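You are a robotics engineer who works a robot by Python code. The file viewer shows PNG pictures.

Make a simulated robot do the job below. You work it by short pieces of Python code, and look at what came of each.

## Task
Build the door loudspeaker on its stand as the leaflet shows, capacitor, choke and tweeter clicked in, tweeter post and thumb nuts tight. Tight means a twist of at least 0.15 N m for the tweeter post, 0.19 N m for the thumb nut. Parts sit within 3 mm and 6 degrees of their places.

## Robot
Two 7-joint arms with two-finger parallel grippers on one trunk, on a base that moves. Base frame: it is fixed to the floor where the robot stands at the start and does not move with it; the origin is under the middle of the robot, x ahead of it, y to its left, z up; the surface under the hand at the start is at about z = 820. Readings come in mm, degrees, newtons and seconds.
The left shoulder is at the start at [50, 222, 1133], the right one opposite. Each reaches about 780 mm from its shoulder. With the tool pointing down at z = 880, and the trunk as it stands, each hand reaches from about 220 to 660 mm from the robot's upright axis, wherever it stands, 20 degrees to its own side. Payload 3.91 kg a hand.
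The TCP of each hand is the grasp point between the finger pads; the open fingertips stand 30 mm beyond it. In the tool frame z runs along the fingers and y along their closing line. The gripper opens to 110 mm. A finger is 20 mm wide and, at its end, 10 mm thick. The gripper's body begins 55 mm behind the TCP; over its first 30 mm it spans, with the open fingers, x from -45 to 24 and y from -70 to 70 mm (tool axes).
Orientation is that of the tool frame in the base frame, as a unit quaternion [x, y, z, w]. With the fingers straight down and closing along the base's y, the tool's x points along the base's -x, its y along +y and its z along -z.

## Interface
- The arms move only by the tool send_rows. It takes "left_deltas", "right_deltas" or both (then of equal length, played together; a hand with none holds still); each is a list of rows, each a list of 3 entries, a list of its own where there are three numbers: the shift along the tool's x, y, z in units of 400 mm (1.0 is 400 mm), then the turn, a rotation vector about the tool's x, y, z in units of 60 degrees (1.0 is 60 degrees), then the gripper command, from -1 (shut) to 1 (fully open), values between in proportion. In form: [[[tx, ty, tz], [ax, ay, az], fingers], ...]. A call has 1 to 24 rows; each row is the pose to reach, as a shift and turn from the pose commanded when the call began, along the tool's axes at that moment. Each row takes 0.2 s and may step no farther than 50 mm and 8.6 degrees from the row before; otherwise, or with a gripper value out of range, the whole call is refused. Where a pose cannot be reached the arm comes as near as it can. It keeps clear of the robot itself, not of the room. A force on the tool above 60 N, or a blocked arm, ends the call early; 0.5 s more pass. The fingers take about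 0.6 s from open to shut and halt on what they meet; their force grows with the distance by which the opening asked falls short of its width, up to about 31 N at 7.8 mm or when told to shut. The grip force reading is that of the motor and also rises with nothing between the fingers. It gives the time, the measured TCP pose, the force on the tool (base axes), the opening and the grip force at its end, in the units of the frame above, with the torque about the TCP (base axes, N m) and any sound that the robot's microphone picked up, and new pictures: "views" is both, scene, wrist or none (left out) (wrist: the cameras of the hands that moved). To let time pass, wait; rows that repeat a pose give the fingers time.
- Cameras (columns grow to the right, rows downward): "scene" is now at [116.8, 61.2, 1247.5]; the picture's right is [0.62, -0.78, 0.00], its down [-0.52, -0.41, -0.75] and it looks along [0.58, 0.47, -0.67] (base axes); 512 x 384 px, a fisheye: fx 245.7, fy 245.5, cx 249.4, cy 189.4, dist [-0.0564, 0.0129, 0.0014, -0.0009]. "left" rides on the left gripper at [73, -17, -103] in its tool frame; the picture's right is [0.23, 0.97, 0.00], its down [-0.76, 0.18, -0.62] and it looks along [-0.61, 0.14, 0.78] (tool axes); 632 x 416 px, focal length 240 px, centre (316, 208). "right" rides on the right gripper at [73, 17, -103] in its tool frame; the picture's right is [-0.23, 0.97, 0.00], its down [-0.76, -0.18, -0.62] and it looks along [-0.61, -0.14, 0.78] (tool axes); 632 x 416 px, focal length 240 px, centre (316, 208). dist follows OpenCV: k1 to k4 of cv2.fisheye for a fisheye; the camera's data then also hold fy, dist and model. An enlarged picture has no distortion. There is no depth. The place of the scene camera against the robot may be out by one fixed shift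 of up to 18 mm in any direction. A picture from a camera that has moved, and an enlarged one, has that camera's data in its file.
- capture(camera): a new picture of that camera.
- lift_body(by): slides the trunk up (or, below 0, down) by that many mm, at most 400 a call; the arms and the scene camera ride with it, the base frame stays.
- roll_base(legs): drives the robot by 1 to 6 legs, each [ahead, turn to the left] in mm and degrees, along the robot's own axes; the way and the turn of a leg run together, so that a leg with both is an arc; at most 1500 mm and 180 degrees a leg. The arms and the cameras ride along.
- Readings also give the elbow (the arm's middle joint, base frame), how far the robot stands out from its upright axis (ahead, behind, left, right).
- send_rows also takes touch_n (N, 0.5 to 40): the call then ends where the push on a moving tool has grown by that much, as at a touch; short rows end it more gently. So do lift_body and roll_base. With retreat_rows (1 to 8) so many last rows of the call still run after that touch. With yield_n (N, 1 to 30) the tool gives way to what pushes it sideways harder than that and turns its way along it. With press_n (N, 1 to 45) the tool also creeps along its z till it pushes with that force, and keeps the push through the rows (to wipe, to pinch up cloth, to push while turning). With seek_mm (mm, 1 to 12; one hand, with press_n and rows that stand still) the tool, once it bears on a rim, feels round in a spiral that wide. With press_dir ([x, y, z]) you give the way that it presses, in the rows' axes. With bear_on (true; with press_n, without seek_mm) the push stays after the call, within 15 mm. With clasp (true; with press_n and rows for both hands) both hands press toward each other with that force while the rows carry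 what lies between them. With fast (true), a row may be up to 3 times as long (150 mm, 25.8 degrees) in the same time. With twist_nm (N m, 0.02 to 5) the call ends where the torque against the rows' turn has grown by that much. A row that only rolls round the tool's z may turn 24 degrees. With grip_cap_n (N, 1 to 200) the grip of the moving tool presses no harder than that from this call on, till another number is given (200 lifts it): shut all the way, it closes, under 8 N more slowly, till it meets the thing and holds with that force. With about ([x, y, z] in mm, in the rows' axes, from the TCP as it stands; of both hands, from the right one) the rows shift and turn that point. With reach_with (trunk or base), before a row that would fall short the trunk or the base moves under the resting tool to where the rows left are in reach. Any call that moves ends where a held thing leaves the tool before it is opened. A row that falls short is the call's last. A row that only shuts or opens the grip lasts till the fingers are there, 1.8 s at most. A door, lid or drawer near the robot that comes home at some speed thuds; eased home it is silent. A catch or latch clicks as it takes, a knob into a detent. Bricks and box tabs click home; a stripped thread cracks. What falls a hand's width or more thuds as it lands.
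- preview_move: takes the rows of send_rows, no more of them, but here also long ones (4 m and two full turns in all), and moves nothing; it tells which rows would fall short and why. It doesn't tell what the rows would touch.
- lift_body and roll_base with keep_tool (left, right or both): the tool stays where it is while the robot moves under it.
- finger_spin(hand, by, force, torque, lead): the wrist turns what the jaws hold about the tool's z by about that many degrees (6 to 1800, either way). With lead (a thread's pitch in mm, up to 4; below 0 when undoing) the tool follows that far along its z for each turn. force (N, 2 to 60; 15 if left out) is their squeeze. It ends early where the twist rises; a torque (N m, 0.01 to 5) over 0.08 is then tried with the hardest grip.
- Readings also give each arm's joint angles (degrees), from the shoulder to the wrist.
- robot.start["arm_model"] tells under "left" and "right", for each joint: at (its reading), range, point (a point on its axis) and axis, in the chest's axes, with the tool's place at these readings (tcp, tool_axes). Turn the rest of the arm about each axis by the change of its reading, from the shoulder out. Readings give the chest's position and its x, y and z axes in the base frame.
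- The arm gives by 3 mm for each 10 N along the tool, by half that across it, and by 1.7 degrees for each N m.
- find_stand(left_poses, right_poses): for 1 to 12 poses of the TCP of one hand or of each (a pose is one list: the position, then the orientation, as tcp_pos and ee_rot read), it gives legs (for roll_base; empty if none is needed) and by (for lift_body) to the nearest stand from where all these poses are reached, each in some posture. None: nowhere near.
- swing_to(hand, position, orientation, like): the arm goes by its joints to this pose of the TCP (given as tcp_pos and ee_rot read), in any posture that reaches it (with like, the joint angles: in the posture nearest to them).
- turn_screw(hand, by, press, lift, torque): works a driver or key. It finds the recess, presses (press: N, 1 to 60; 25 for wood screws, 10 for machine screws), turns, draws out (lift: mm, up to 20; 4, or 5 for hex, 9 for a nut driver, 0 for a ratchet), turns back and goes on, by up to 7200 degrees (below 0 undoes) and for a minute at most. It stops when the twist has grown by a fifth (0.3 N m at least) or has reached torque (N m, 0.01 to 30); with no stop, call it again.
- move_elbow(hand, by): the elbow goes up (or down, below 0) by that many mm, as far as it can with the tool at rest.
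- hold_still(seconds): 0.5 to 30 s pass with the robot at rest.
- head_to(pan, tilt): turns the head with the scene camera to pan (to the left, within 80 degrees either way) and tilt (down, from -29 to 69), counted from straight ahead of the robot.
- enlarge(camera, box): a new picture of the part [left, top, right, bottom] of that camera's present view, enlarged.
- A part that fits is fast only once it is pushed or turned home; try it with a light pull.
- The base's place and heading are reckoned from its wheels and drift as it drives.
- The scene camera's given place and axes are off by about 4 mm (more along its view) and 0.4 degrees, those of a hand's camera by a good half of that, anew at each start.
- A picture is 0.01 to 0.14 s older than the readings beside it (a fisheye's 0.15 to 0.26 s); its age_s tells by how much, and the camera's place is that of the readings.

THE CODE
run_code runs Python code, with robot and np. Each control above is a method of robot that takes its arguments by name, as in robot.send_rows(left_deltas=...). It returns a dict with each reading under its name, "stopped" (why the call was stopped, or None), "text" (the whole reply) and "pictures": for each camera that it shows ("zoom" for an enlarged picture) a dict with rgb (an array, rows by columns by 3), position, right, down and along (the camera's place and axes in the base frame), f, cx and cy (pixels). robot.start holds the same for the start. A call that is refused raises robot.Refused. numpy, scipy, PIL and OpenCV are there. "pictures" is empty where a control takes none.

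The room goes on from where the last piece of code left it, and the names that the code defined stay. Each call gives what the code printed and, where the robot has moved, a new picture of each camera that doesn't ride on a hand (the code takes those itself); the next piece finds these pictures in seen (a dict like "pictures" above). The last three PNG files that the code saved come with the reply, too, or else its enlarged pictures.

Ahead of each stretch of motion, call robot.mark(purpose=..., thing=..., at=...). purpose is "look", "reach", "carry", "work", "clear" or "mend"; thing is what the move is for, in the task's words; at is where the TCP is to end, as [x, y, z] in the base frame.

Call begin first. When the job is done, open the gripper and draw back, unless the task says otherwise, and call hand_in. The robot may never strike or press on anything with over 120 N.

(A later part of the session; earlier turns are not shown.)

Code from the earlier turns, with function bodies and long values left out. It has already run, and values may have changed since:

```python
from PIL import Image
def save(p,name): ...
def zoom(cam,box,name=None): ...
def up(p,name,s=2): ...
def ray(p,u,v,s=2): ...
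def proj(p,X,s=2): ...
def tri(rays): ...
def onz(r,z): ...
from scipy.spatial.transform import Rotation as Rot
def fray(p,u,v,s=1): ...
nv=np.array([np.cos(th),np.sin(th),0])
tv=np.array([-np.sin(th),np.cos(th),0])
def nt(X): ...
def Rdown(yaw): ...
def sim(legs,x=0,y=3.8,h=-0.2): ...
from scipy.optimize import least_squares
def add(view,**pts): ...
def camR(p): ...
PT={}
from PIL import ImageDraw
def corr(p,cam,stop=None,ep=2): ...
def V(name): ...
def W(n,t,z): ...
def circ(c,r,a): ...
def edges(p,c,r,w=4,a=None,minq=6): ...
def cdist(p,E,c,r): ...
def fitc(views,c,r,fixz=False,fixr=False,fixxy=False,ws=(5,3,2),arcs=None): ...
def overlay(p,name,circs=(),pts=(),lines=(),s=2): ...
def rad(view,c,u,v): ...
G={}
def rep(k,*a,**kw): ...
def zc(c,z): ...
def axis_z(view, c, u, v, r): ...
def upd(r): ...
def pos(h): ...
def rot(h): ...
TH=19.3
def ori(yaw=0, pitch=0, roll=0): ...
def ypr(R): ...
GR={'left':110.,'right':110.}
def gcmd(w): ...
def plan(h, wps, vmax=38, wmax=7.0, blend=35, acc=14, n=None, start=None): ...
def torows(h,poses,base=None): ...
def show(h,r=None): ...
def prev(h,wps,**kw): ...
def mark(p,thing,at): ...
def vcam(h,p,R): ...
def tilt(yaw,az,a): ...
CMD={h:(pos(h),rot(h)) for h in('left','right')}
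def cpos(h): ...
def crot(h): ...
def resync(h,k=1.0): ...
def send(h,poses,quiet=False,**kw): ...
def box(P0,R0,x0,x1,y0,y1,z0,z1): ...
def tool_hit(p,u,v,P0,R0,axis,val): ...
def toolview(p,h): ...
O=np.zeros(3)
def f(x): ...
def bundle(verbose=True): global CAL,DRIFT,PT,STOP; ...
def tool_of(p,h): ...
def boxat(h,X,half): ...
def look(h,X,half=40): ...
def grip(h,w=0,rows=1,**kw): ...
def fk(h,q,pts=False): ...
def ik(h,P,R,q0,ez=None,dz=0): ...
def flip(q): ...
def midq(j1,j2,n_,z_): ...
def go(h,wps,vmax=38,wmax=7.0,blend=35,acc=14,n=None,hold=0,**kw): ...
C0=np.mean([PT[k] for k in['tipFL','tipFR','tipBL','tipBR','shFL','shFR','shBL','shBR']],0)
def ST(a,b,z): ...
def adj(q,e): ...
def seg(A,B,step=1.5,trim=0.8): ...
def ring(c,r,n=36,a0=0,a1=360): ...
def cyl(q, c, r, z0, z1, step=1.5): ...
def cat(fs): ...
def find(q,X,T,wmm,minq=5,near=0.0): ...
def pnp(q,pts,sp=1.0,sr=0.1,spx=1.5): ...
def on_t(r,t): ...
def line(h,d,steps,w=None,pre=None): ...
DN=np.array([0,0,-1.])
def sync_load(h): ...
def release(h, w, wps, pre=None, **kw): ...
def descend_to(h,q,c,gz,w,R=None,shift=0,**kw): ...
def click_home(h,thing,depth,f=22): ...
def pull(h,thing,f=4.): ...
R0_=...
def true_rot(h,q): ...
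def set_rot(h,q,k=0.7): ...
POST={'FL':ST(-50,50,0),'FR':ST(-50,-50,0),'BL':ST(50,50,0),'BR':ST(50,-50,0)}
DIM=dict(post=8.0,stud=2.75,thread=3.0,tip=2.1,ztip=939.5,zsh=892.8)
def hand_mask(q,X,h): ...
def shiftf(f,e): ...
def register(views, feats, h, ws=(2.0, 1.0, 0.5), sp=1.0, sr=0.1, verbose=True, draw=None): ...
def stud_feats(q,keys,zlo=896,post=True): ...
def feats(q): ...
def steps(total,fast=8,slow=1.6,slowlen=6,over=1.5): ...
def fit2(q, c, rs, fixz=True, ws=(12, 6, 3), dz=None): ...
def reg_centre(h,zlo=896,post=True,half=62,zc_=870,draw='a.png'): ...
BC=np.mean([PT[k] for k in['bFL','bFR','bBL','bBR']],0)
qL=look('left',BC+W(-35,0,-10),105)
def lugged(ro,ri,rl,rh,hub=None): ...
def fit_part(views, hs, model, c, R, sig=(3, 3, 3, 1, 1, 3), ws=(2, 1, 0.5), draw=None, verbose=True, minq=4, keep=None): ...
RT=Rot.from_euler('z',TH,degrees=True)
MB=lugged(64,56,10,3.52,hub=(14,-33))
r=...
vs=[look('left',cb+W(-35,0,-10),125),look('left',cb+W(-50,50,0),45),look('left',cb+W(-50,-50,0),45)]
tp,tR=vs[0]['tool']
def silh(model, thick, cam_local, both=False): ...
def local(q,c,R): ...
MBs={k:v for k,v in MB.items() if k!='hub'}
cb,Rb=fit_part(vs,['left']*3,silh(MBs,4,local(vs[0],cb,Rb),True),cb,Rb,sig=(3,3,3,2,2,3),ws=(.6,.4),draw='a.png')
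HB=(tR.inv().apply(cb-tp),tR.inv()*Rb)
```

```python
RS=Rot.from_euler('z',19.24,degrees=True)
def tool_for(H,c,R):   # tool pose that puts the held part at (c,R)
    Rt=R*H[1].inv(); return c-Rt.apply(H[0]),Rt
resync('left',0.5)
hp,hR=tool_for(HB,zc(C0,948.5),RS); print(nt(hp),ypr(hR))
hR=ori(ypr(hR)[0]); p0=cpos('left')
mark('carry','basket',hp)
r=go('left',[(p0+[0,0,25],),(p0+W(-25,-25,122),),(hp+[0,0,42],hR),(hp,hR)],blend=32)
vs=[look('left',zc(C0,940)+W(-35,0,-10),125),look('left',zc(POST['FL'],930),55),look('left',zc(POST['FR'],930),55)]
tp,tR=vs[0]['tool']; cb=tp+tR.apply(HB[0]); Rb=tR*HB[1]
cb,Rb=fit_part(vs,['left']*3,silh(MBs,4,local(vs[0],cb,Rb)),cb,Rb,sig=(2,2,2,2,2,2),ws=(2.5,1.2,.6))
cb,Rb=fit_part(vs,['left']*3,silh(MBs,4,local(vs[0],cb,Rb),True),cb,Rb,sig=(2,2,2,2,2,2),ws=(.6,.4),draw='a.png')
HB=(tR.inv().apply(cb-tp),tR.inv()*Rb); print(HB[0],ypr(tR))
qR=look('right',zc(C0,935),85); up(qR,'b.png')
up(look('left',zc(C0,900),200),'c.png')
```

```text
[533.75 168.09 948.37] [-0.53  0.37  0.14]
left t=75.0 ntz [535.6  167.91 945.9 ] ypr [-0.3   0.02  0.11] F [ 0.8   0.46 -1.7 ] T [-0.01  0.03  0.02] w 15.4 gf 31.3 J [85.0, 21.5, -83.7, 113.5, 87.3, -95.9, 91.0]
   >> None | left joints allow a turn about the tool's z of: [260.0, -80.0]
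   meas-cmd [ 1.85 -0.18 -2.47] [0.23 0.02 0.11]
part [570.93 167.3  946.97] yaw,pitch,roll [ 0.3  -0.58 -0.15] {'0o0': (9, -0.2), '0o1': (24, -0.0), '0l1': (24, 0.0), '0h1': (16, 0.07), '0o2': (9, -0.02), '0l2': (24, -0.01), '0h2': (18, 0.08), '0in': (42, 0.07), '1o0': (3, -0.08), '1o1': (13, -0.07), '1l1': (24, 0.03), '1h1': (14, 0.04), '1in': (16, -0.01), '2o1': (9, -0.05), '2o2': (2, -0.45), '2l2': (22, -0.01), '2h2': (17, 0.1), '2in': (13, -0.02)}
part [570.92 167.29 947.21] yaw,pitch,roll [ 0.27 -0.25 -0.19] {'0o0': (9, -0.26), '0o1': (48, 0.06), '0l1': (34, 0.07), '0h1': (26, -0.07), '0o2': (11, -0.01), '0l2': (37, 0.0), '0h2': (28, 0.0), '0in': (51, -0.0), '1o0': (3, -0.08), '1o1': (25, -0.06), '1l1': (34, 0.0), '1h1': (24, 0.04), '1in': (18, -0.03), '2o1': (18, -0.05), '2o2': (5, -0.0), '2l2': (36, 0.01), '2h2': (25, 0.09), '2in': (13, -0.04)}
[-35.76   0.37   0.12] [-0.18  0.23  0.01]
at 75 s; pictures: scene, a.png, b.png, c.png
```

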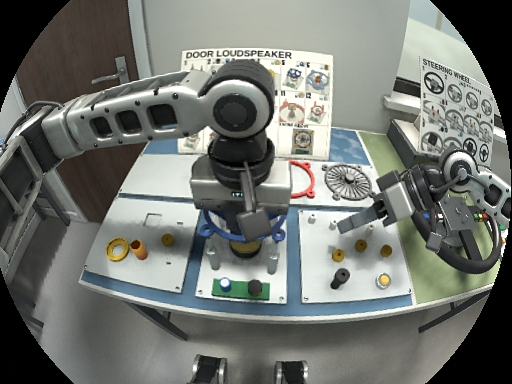

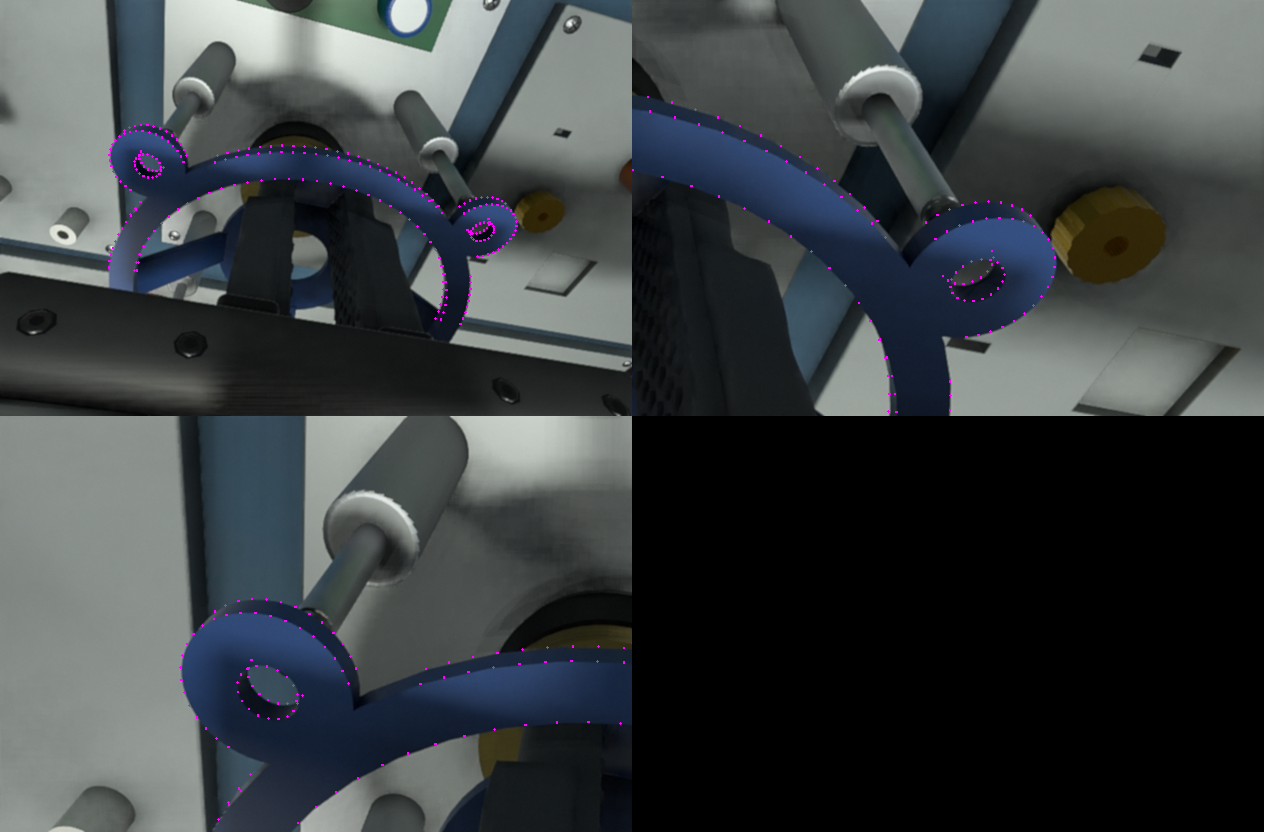

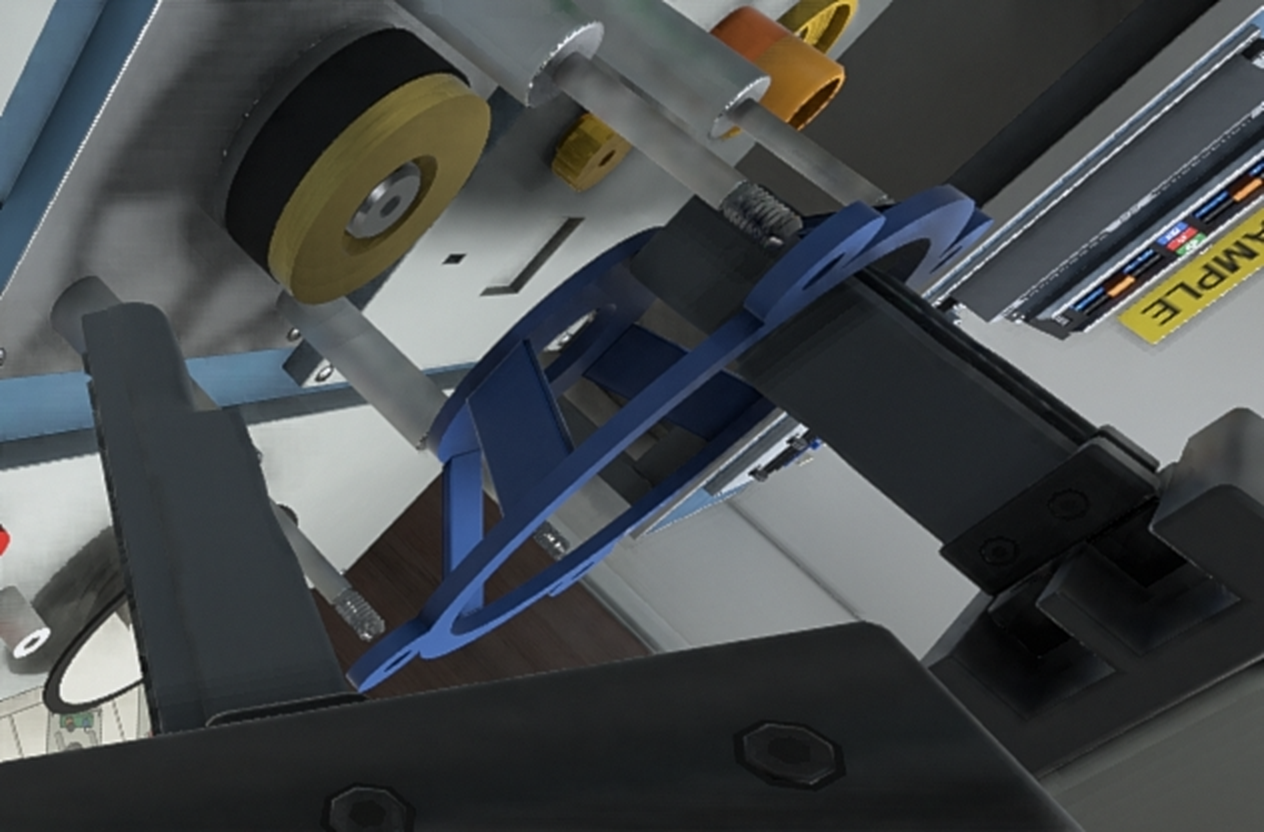

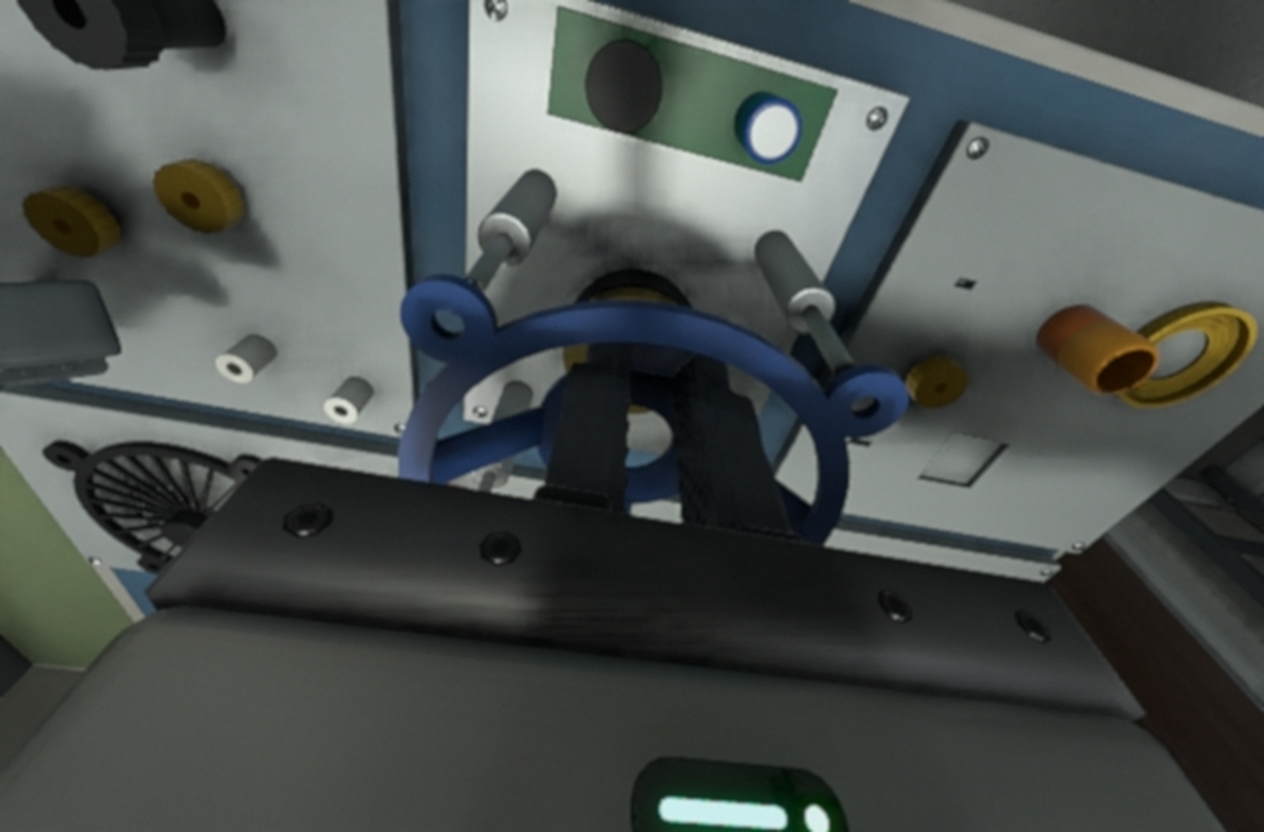

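```python
def post_feats(q,keys,zlo=896,zhi=925,foot=True):
    F={}
    for k in keys:
        c=POST[k]; az=np.degrees(np.arctan2(*(q['position']-c)[1::-1]))
        a,b=cyl(q,c,DIM['post'],838,888,2.5); F[k+'pa']=a; F[k+'pb']=b
        a,b=cyl(q,c,DIM['stud'],zlo,zhi,1.5); F[k+'sa']=a; F[k+'sb']=b
        if foot: F[k+'foot']=ring(zc(c,830.5),8,12,az-60,az+60)
        if zlo<897: F[k+'root']=ring(zc(c,DIM['zsh']),DIM['stud'],10,az-70,az+70)
    return F
vs=[look('left',zc(C0,940)+W(-35,0,-10),125),look('left',zc(POST['FL'],895),60),look('left',zc(POST['FR'],895),60)]
vr=register(vs,lambda q:post_feats(q,['FL','FR'],896,922),'left',draw='a.png')
def holes(c,R,dz=0):
    o={k:nt(c+R.apply([a,b,dz])-POST[k]) for k,(a,b) in dict(FL=(-50,50),FR=(-50,-50),BL=(50,50),BR=(50,-50)).items()}
    print('holes-studs',{k:v.round(2).tolist() for k,v in o.items()}); return o
tp,tR=vr[0]['tool']; cb=tp+tR.apply(HB[0]); Rb=tR*HB[1]; o=holes(cb,Rb,-4); print(nt(cb),ypr(Rb*Rot.from_quat([0,1,0,0])))
```

```text
reg left [-0.75  0.69 -1.15] [-0.04  0.13  0.05] {'0FLpa': (17, -0.01), '0FLpb': (20, 0.11), '0FLsa': (17, 0.17), '0FLsb': (17, -0.28), '0FLfoot': (12, -0.03), '0FLroot': (9, -0.01), '0FRpa': (20, 0.1), '0FRpb': (16, 0.1), '0FRsa': (12, -0.01), '0FRsb': (16, 0.16), '0FRfoot': (12, -0.13), '0FRroot': (10, 0.27), '1FLpa': (14, -0.07), '1FLpb': (20, 0.04), '1FLsa': (16, 0.03), '1FLsb': (16, -0.18), '1FLfoot': (12, -0.09), '1FLroot': (10, -0.01), '2FRpa': (20, -0.06), '2FRpb': (17, -0.01), '2FRsa': (11, -0.08), '2FRsb': (15, -0.01), '2FRfoot': (12, -0.03), '2FRroot': (10, 0.1)}
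holes-studs {'FL': [0.07, -0.35, 941.99], 'FR': [0.63, -0.35, 942.31], 'BL': [0.06, 0.21, 941.31], 'BR': [0.63, 0.21, 941.64]}
[569.92 168.08 945.81] [ 0.32 -0.38 -0.19]
at 75 s; pictures: a.png
```

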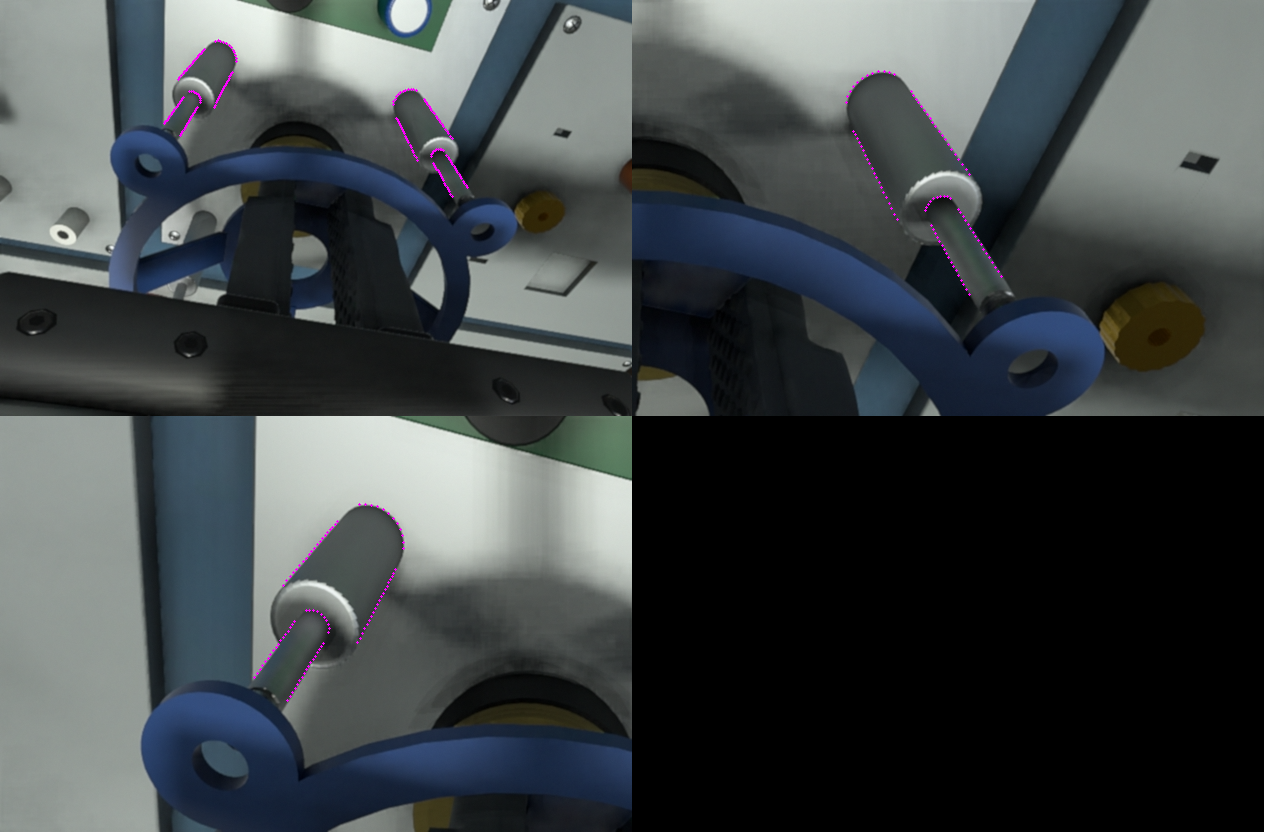

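```python
def slide(h,cpart,dxy,dyaw,st,dR=None,npre=2,**kw):
    # turn about the part's centre and shift during the first rows, sinking by st
    p0,R0=CMD[h]; out=[]; rv=np.array([0,0,np.radians(dyaw)]) if dR is None else dR.as_rotvec()
    for i,s_ in enumerate(st):
        f=min(1,(i+1)/npre); Rd=Rot.from_rotvec(rv*f)
        out.append((p0+(Rd.apply(cpart)*-1+cpart)+np.array(dxy)*f+DN*s_,Rd*R0,GR[h]))
    return send(h,out,**kw)
z0=pos('left')[2]
mark('carry','basket',cpos('left')+[0,0,-49.4])
r=slide('left',cb-tp,zc(C0-cb,0),-0.3,[0.3,1,2.2,3.5,5,7,10,14,19,24,29,34,39,43,46,48,49.5,50.7],touch_n=6); print('sank',z0-pos('left')[2])
qR=look('right',zc(C0,900),85); up(qR,'b.png')
up(look('left',zc(C0,890)+W(-35,0,0),130),'c.png')
```

```text
left t=77.6 ntz [534.77 167.67 932.1 ] ypr [-0.54 -0.    0.  ] F [-1.47  1.26 -0.5 ] T [ 0.03 -0.04  0.12] w 15.4 gf 30.8 J [83.4, 21.7, -85.0, 113.5, 85.2, -94.8, 90.5]
   >> stopped in row 10 (left hand): the force on the tool changed by as much as was asked; the commanded pose now lies on the row's line, as far along as the tool got | left joints allow a turn about the tool's z of: [260.0, -80.0] / stopped in row 10 (left hand): the force on the tool changed by as much as was asked; the commanded pose now lies on the row's line, as far along as the tool got
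   meas-cmd [ 1.4  -0.67 34.43] [0.29 0.   0.  ]
sank 13.799999999999955
at 78 s; pictures: scene, b.png, c.png
```

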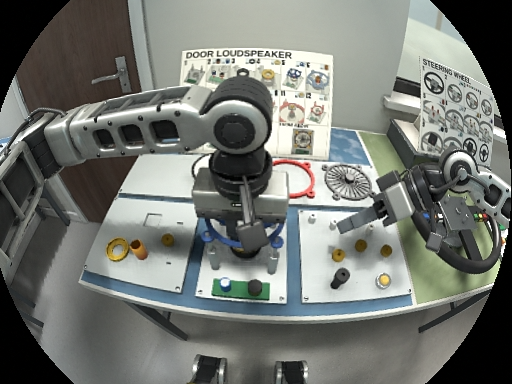

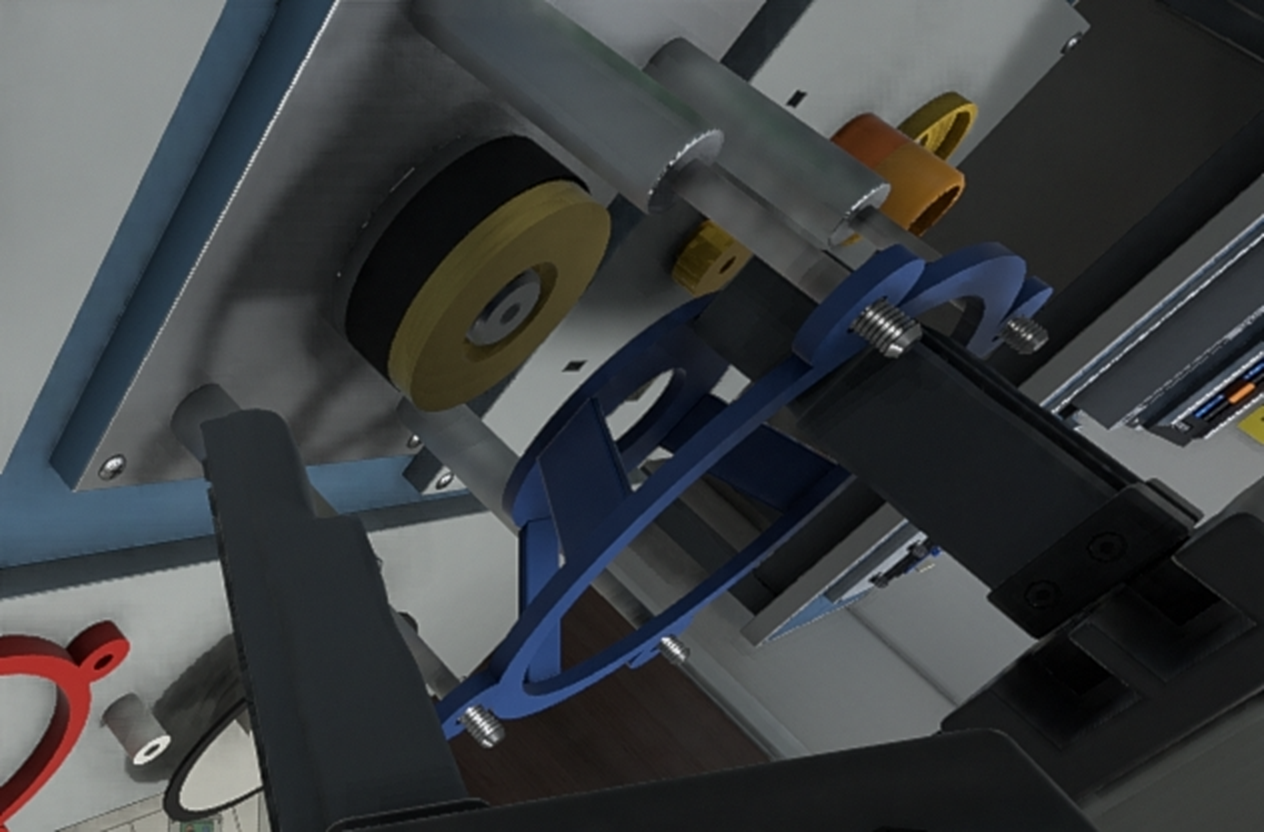

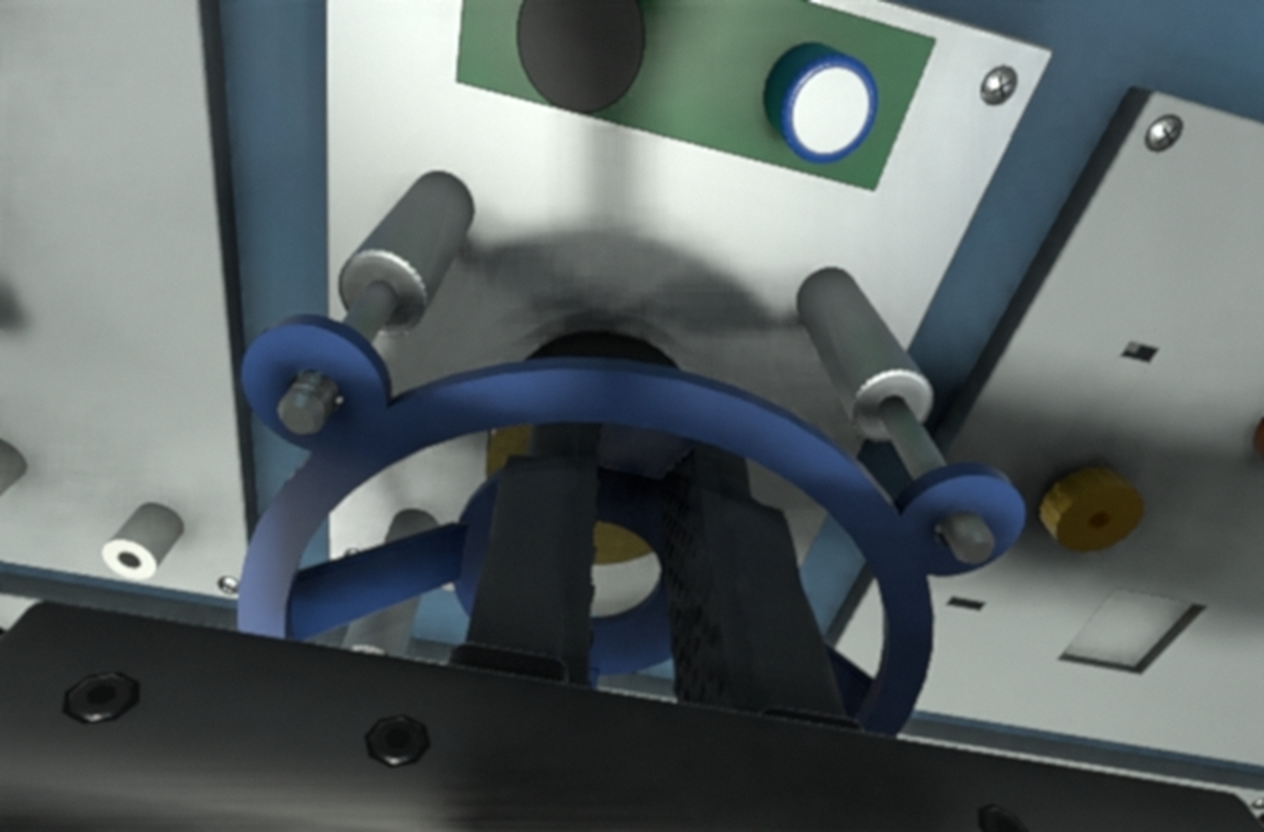

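```python
z1=pos('left')[2]
r=slide('left',cb-tp,W(-.2,.2,0),0.12,list(np.arange(1,12)*3.0)+[34.5,35.7,36.8],touch_n=10); print('sank',z0-pos('left')[2])
qR=look('right',zc(C0,885),85); up(qR,'b.png')
```

```text
left t=80.7 ntz [534.27 168.06 898.3 ] ypr [-0.66  0.04  0.23] F [ 2.62 -0.07  7.8 ] T [0.08 0.11 0.08] w 15.4 gf 30.9 J [79.8, 21.7, -88.0, 112.7, 80.5, -92.1, 89.7]
   >> None | left joints allow a turn about the tool's z of: [260.0, -90.0]
   meas-cmd [-0.3   0.26  3.  ] [-0.23  0.04  0.23]
sank 47.60000000000002
at 81 s; pictures: scene, b.png
```

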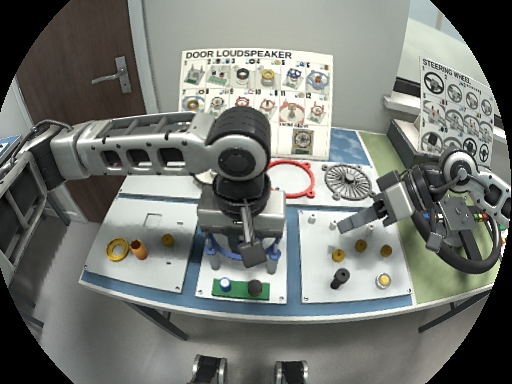

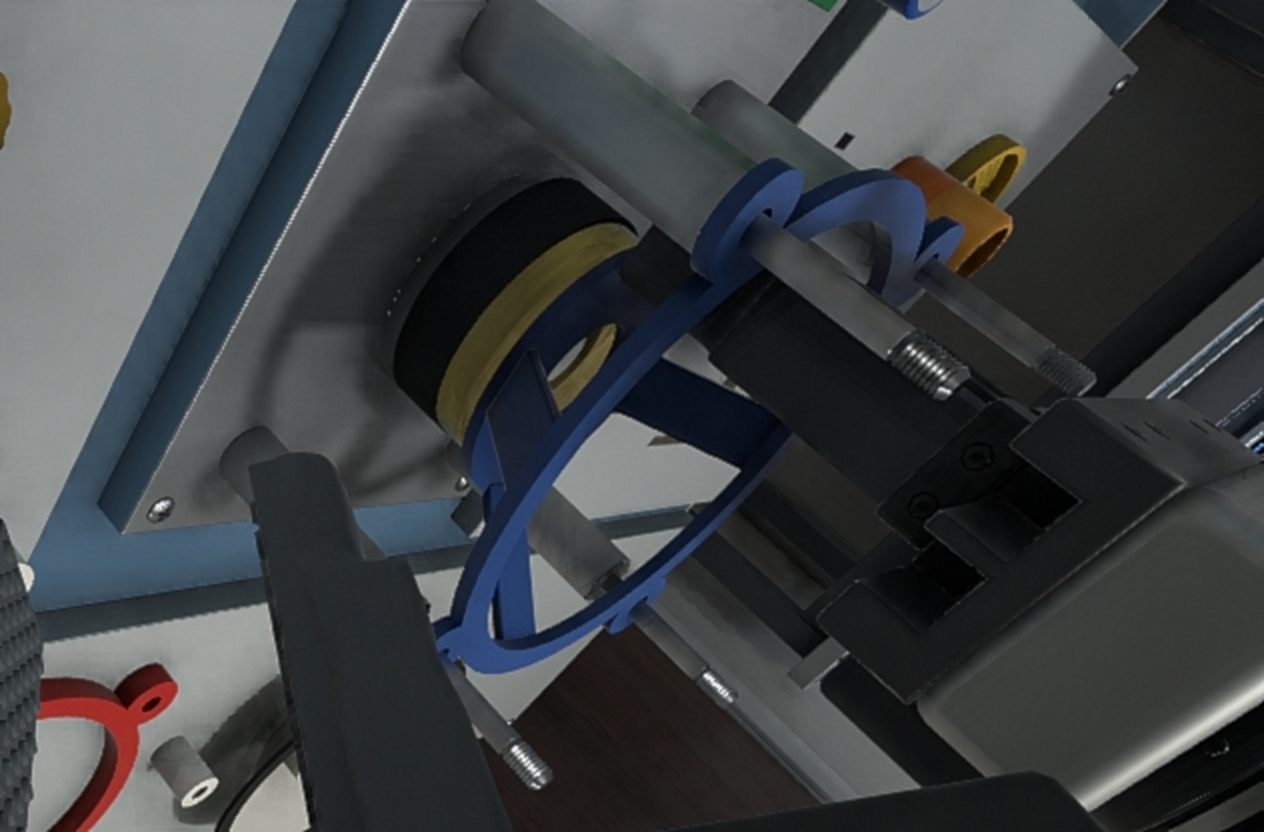

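```python
vs=[look('left',zc(C0,896)+W(-35,0,-10),135),look('left',zc(POST['FL'],905),75),look('left',zc(POST['FR'],905),65)]
def tipf(q): 
    F=stud_feats(q,['FL','FR'],905,False); return F
vr=register(vs,tipf,'left')
tp,tR=vr[0]['tool']; cb=tp+tR.apply(HB[0]); Rb=tR*HB[1]
for ws in[(5,3,1.5),(1.5,.8,.5)]: cb,Rb=fit_part(vr,['left']*3,silh(MBs,4,local(vr[0],cb,Rb)),cb,Rb,sig=(3,3,5,5,5,3),ws=ws,draw='a.png')
holes(cb,Rb,-4)
qR=look('right',zc(POST['BL'],895),30); overlay(qR,'b.png',[(zc(POST['BL'],892.4),8),(zc(POST['BL'],896.4),10)])
```

```text
reg left [-0.29  0.94 -0.17] [-0.   -0.    0.05] {'0FLsa': (6, -0.0), '0FLsb': (12, -0.0), '0FLta': (8, -0.13), '0FLtb': (8, 0.19), '0FLtip': (19, -0.12), '0FRsa': (13, 0.12), '0FRsb': (11, -0.12), '0FRta': (8, -0.11), '0FRtb': (8, 0.17), '0FRtip': (13, 0.05), '1FLsa': (7, 0.04), '1FLsb': (12, 0.01), '1FLta': (8, -0.08), '1FLtb': (8, 0.18), '1FLtip': (19, -0.07), '2FRsa': (13, 0.01), '2FRsb': (10, -0.12), '2FRta': (7, -0.14), '2FRtb': (8, 0.14), '2FRtip': (13, 0.0)}
part [569.06 167.99 899.58] yaw,pitch,roll [-0.08  3.    0.  ] {'0o0': (9, -0.18), '0o1': (24, -0.97), '0l1': (20, 0.02), '0h1': (13, 0.06), '0o2': (10, 0.02), '0l2': (22, -0.08), '0h2': (14, -0.1), '0in': (42, 0.08), '1o0': (9, 0.02), '1o1': (15, -0.88), '1l1': (19, 0.04), '1h1': (14, 0.06), '1in': (22, 0.01), '2o1': (7, -1.35), '2o2': (10, -0.07), '2l2': (20, -0.03), '2h2': (11, -0.19), '2in': (20, -0.03)}
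part [569.05 167.97 899.78] yaw,pitch,roll [-0.1   3.2  -0.04] {'0o0': (9, -0.19), '0o1': (24, -0.07), '0l1': (20, 0.01), '0h1': (13, 0.09), '0o2': (10, 0.02), '0l2': (22, -0.01), '0h2': (10, 0.07), '0in': (42, 0.08), '1o0': (9, -0.0), '1o1': (14, -0.07), '1l1': (20, 0.05), '1h1': (12, 0.06), '1in': (21, 0.0), '2o1': (8, -0.08), '2o2': (10, 0.05), '2l2': (22, -0.03), '2h2': (9, 0.1), '2in': (20, -0.02)}
holes-studs {'FL': [-0.11, -0.08, 892.95], 'FR': [-0.29, -0.08, 893.02], 'BL': [-0.26, -0.26, 898.54], 'BR': [-0.44, -0.26, 898.61]}
at 81 s; pictures: a.png, b.png
```

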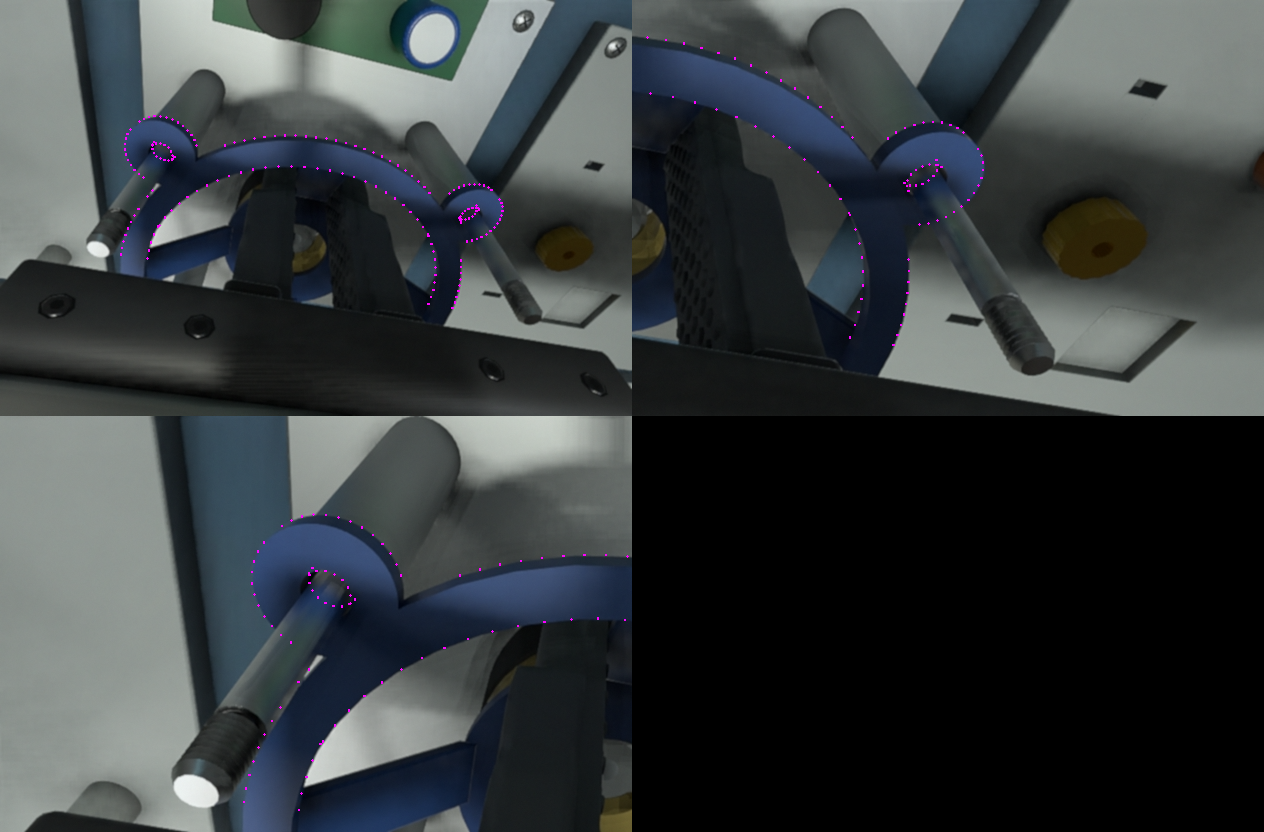

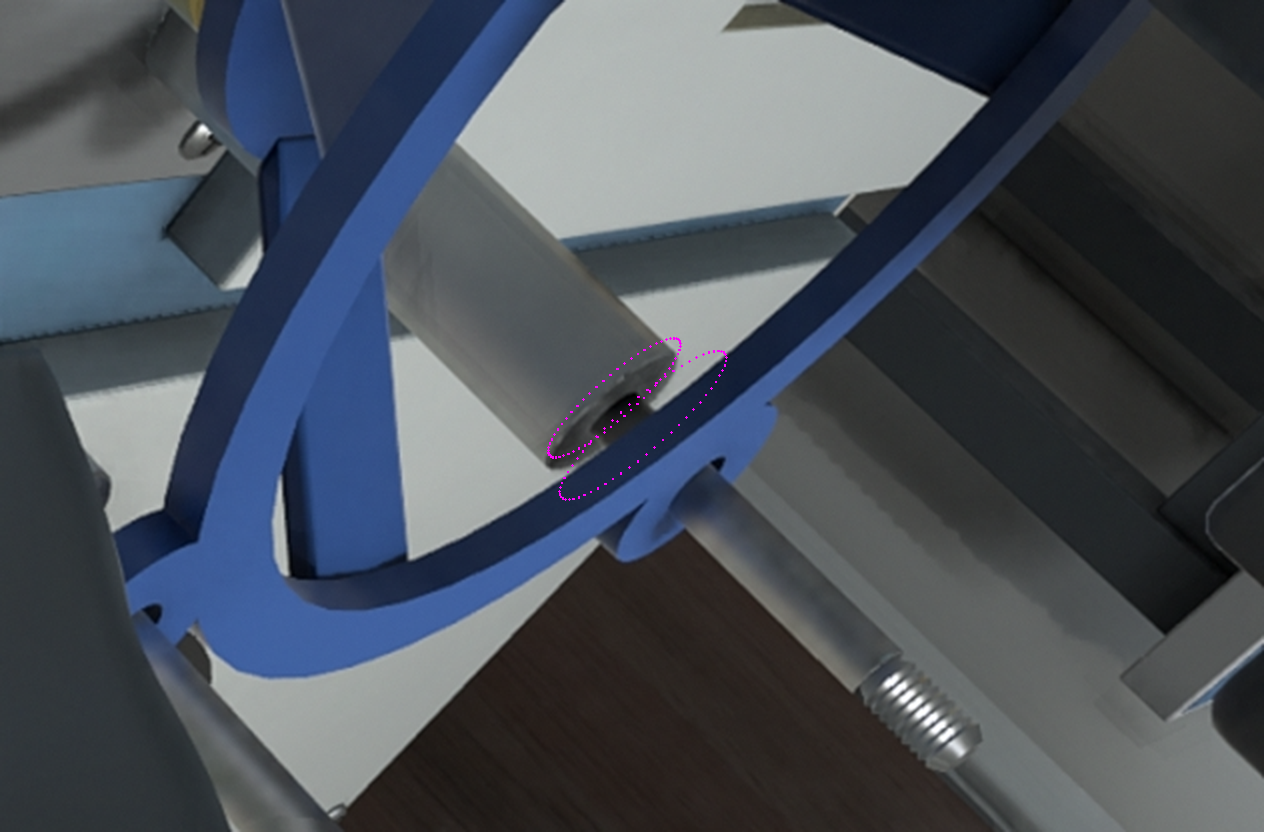

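```python
piv=ST(-50,0,893)-tp
mark('carry','basket',pos('left')+W(0,0,-1))
r=slide('left',piv,W(.3,0,2.0),0,[0,0,0,0,0],dR=Rot.from_rotvec(np.radians(3.1)*tv),npre=4)
qR=look('right',zc(C0,885),85); up(qR,'b.png')
qR=look('right',zc(POST['BL'],895),30); overlay(qR,'a.png',[(zc(POST['BL'],892.4),8),(zc(POST['BL'],896.4),10)])
```

```text
left t=82.0 ntz [535.41 168.3  898.4 ] ypr [-0.52 -3.13  0.05] F [ 0.3   1.17 -0.2 ] T [0.03 0.04 0.03] w 15.4 gf 30.7 J [79.2, 21.6, -87.3, 110.6, 83.3, -92.4, 87.8]
   >> None | left joints allow a turn about the tool's z of: [260.0, -90.0]
   meas-cmd [0.32 0.5  1.95] [-0.1  -0.03  0.08]
at 82 s; pictures: scene, b.png, a.png
```

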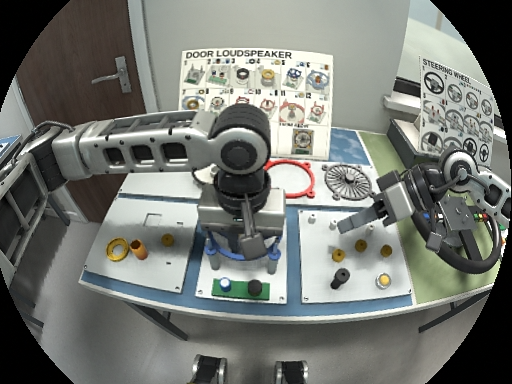

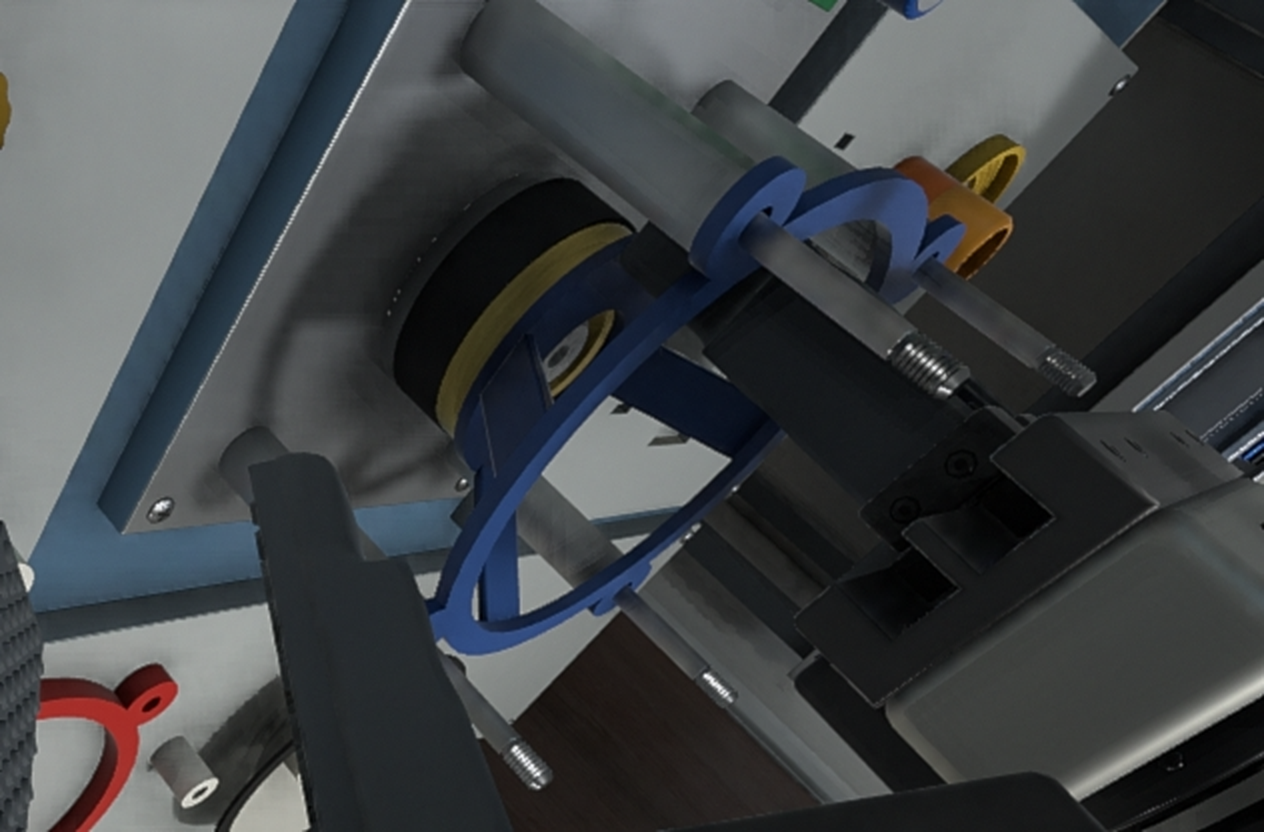

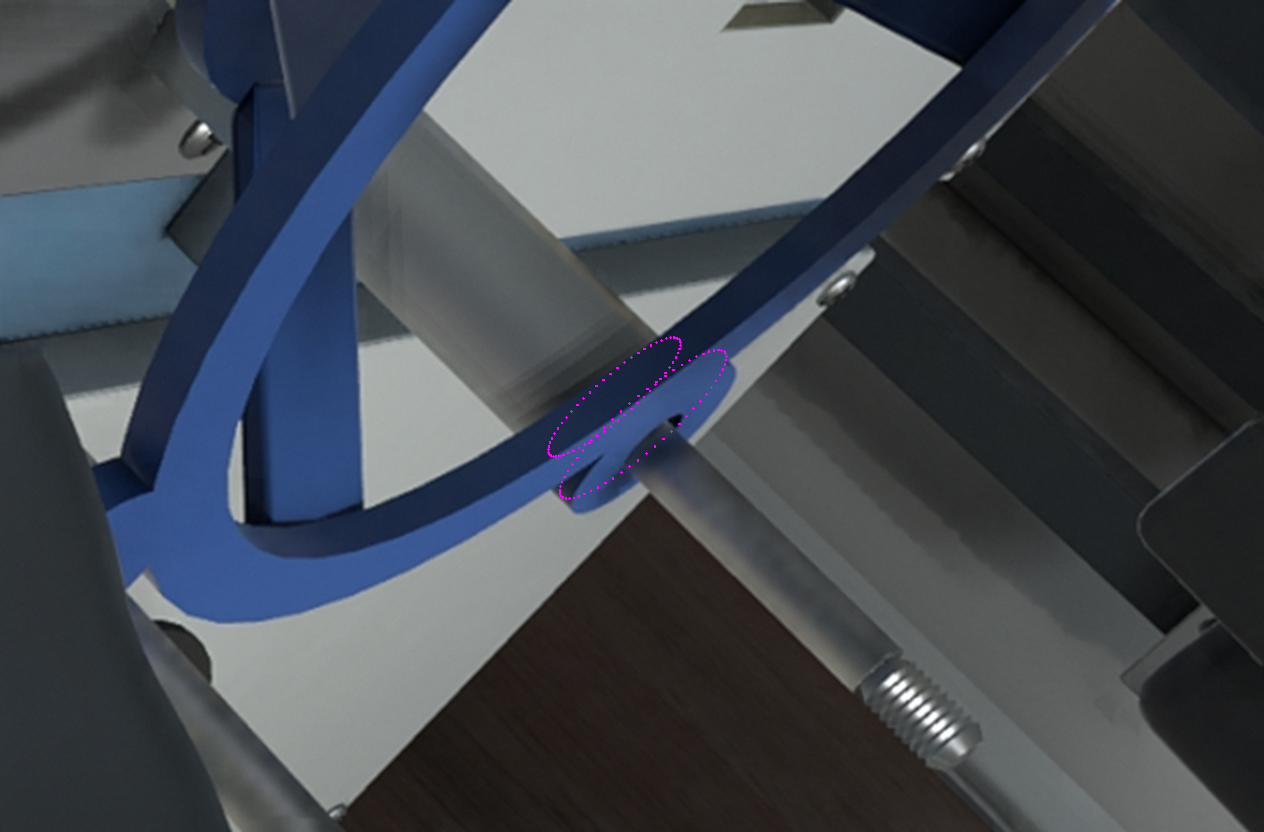

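```python
resync('left',0.7)
CO=G['coilI'][0]
mark('clear','basket',zc(cpos('left'),945))
r=send('left',[(cpos('left'),crot('left'),22.5)],quiet=True)
mark('reach','voice coil',zc(CO,885))
r=go('left',[(zc(cpos('left'),948)+W(2,0,0),ori(0,-1.5),22.5),(W(556,205,958),R0_,28),(W(548,300,952),R0_,40),(zc(CO,935),R0_,42),(zc(CO,912),R0_,42)],blend=22)
qL=look('left',CO,45); c,e,n_=fit2(qL,CO,[10.35],ws=(16,8,4)); print(nt(c),e,n_,'tool',nt(qL['tool'][0]),ypr(qL['tool'][1]))
overlay(qL,'a.png',[(c,10.35),(c-[0,0,37],13)])
qS=look('scene',zc(C0,880),48); overlay(qS,'b.png',[(zc(C0,896.8),64),(zc(C0,863.8),14)],pts=[PT['pole']])
```

```text
left t=85.2 ntz [522.8  367.35 909.6 ] ypr [-0.3   0.25  0.08] F [-0.13 -0.06 -0.4 ] T [ 0.01 -0.    0.03] w 41.0 gf 0.0 J [77.0, 63.2, -82.4, 129.4, 82.7, -90.6, 65.1]
   >> None | left joints allow a turn about the tool's z of: [230.0, -100.0]
   meas-cmd [-0.99 -0.24 -2.4 ] [-0.3   0.25  0.08]
[523.84 367.34 869.13] 0.164471594700359 80 tool [523.31 366.23 910.29] [-0.03  0.29  0.06]
at 85 s; pictures: scene, a.png, b.png
```

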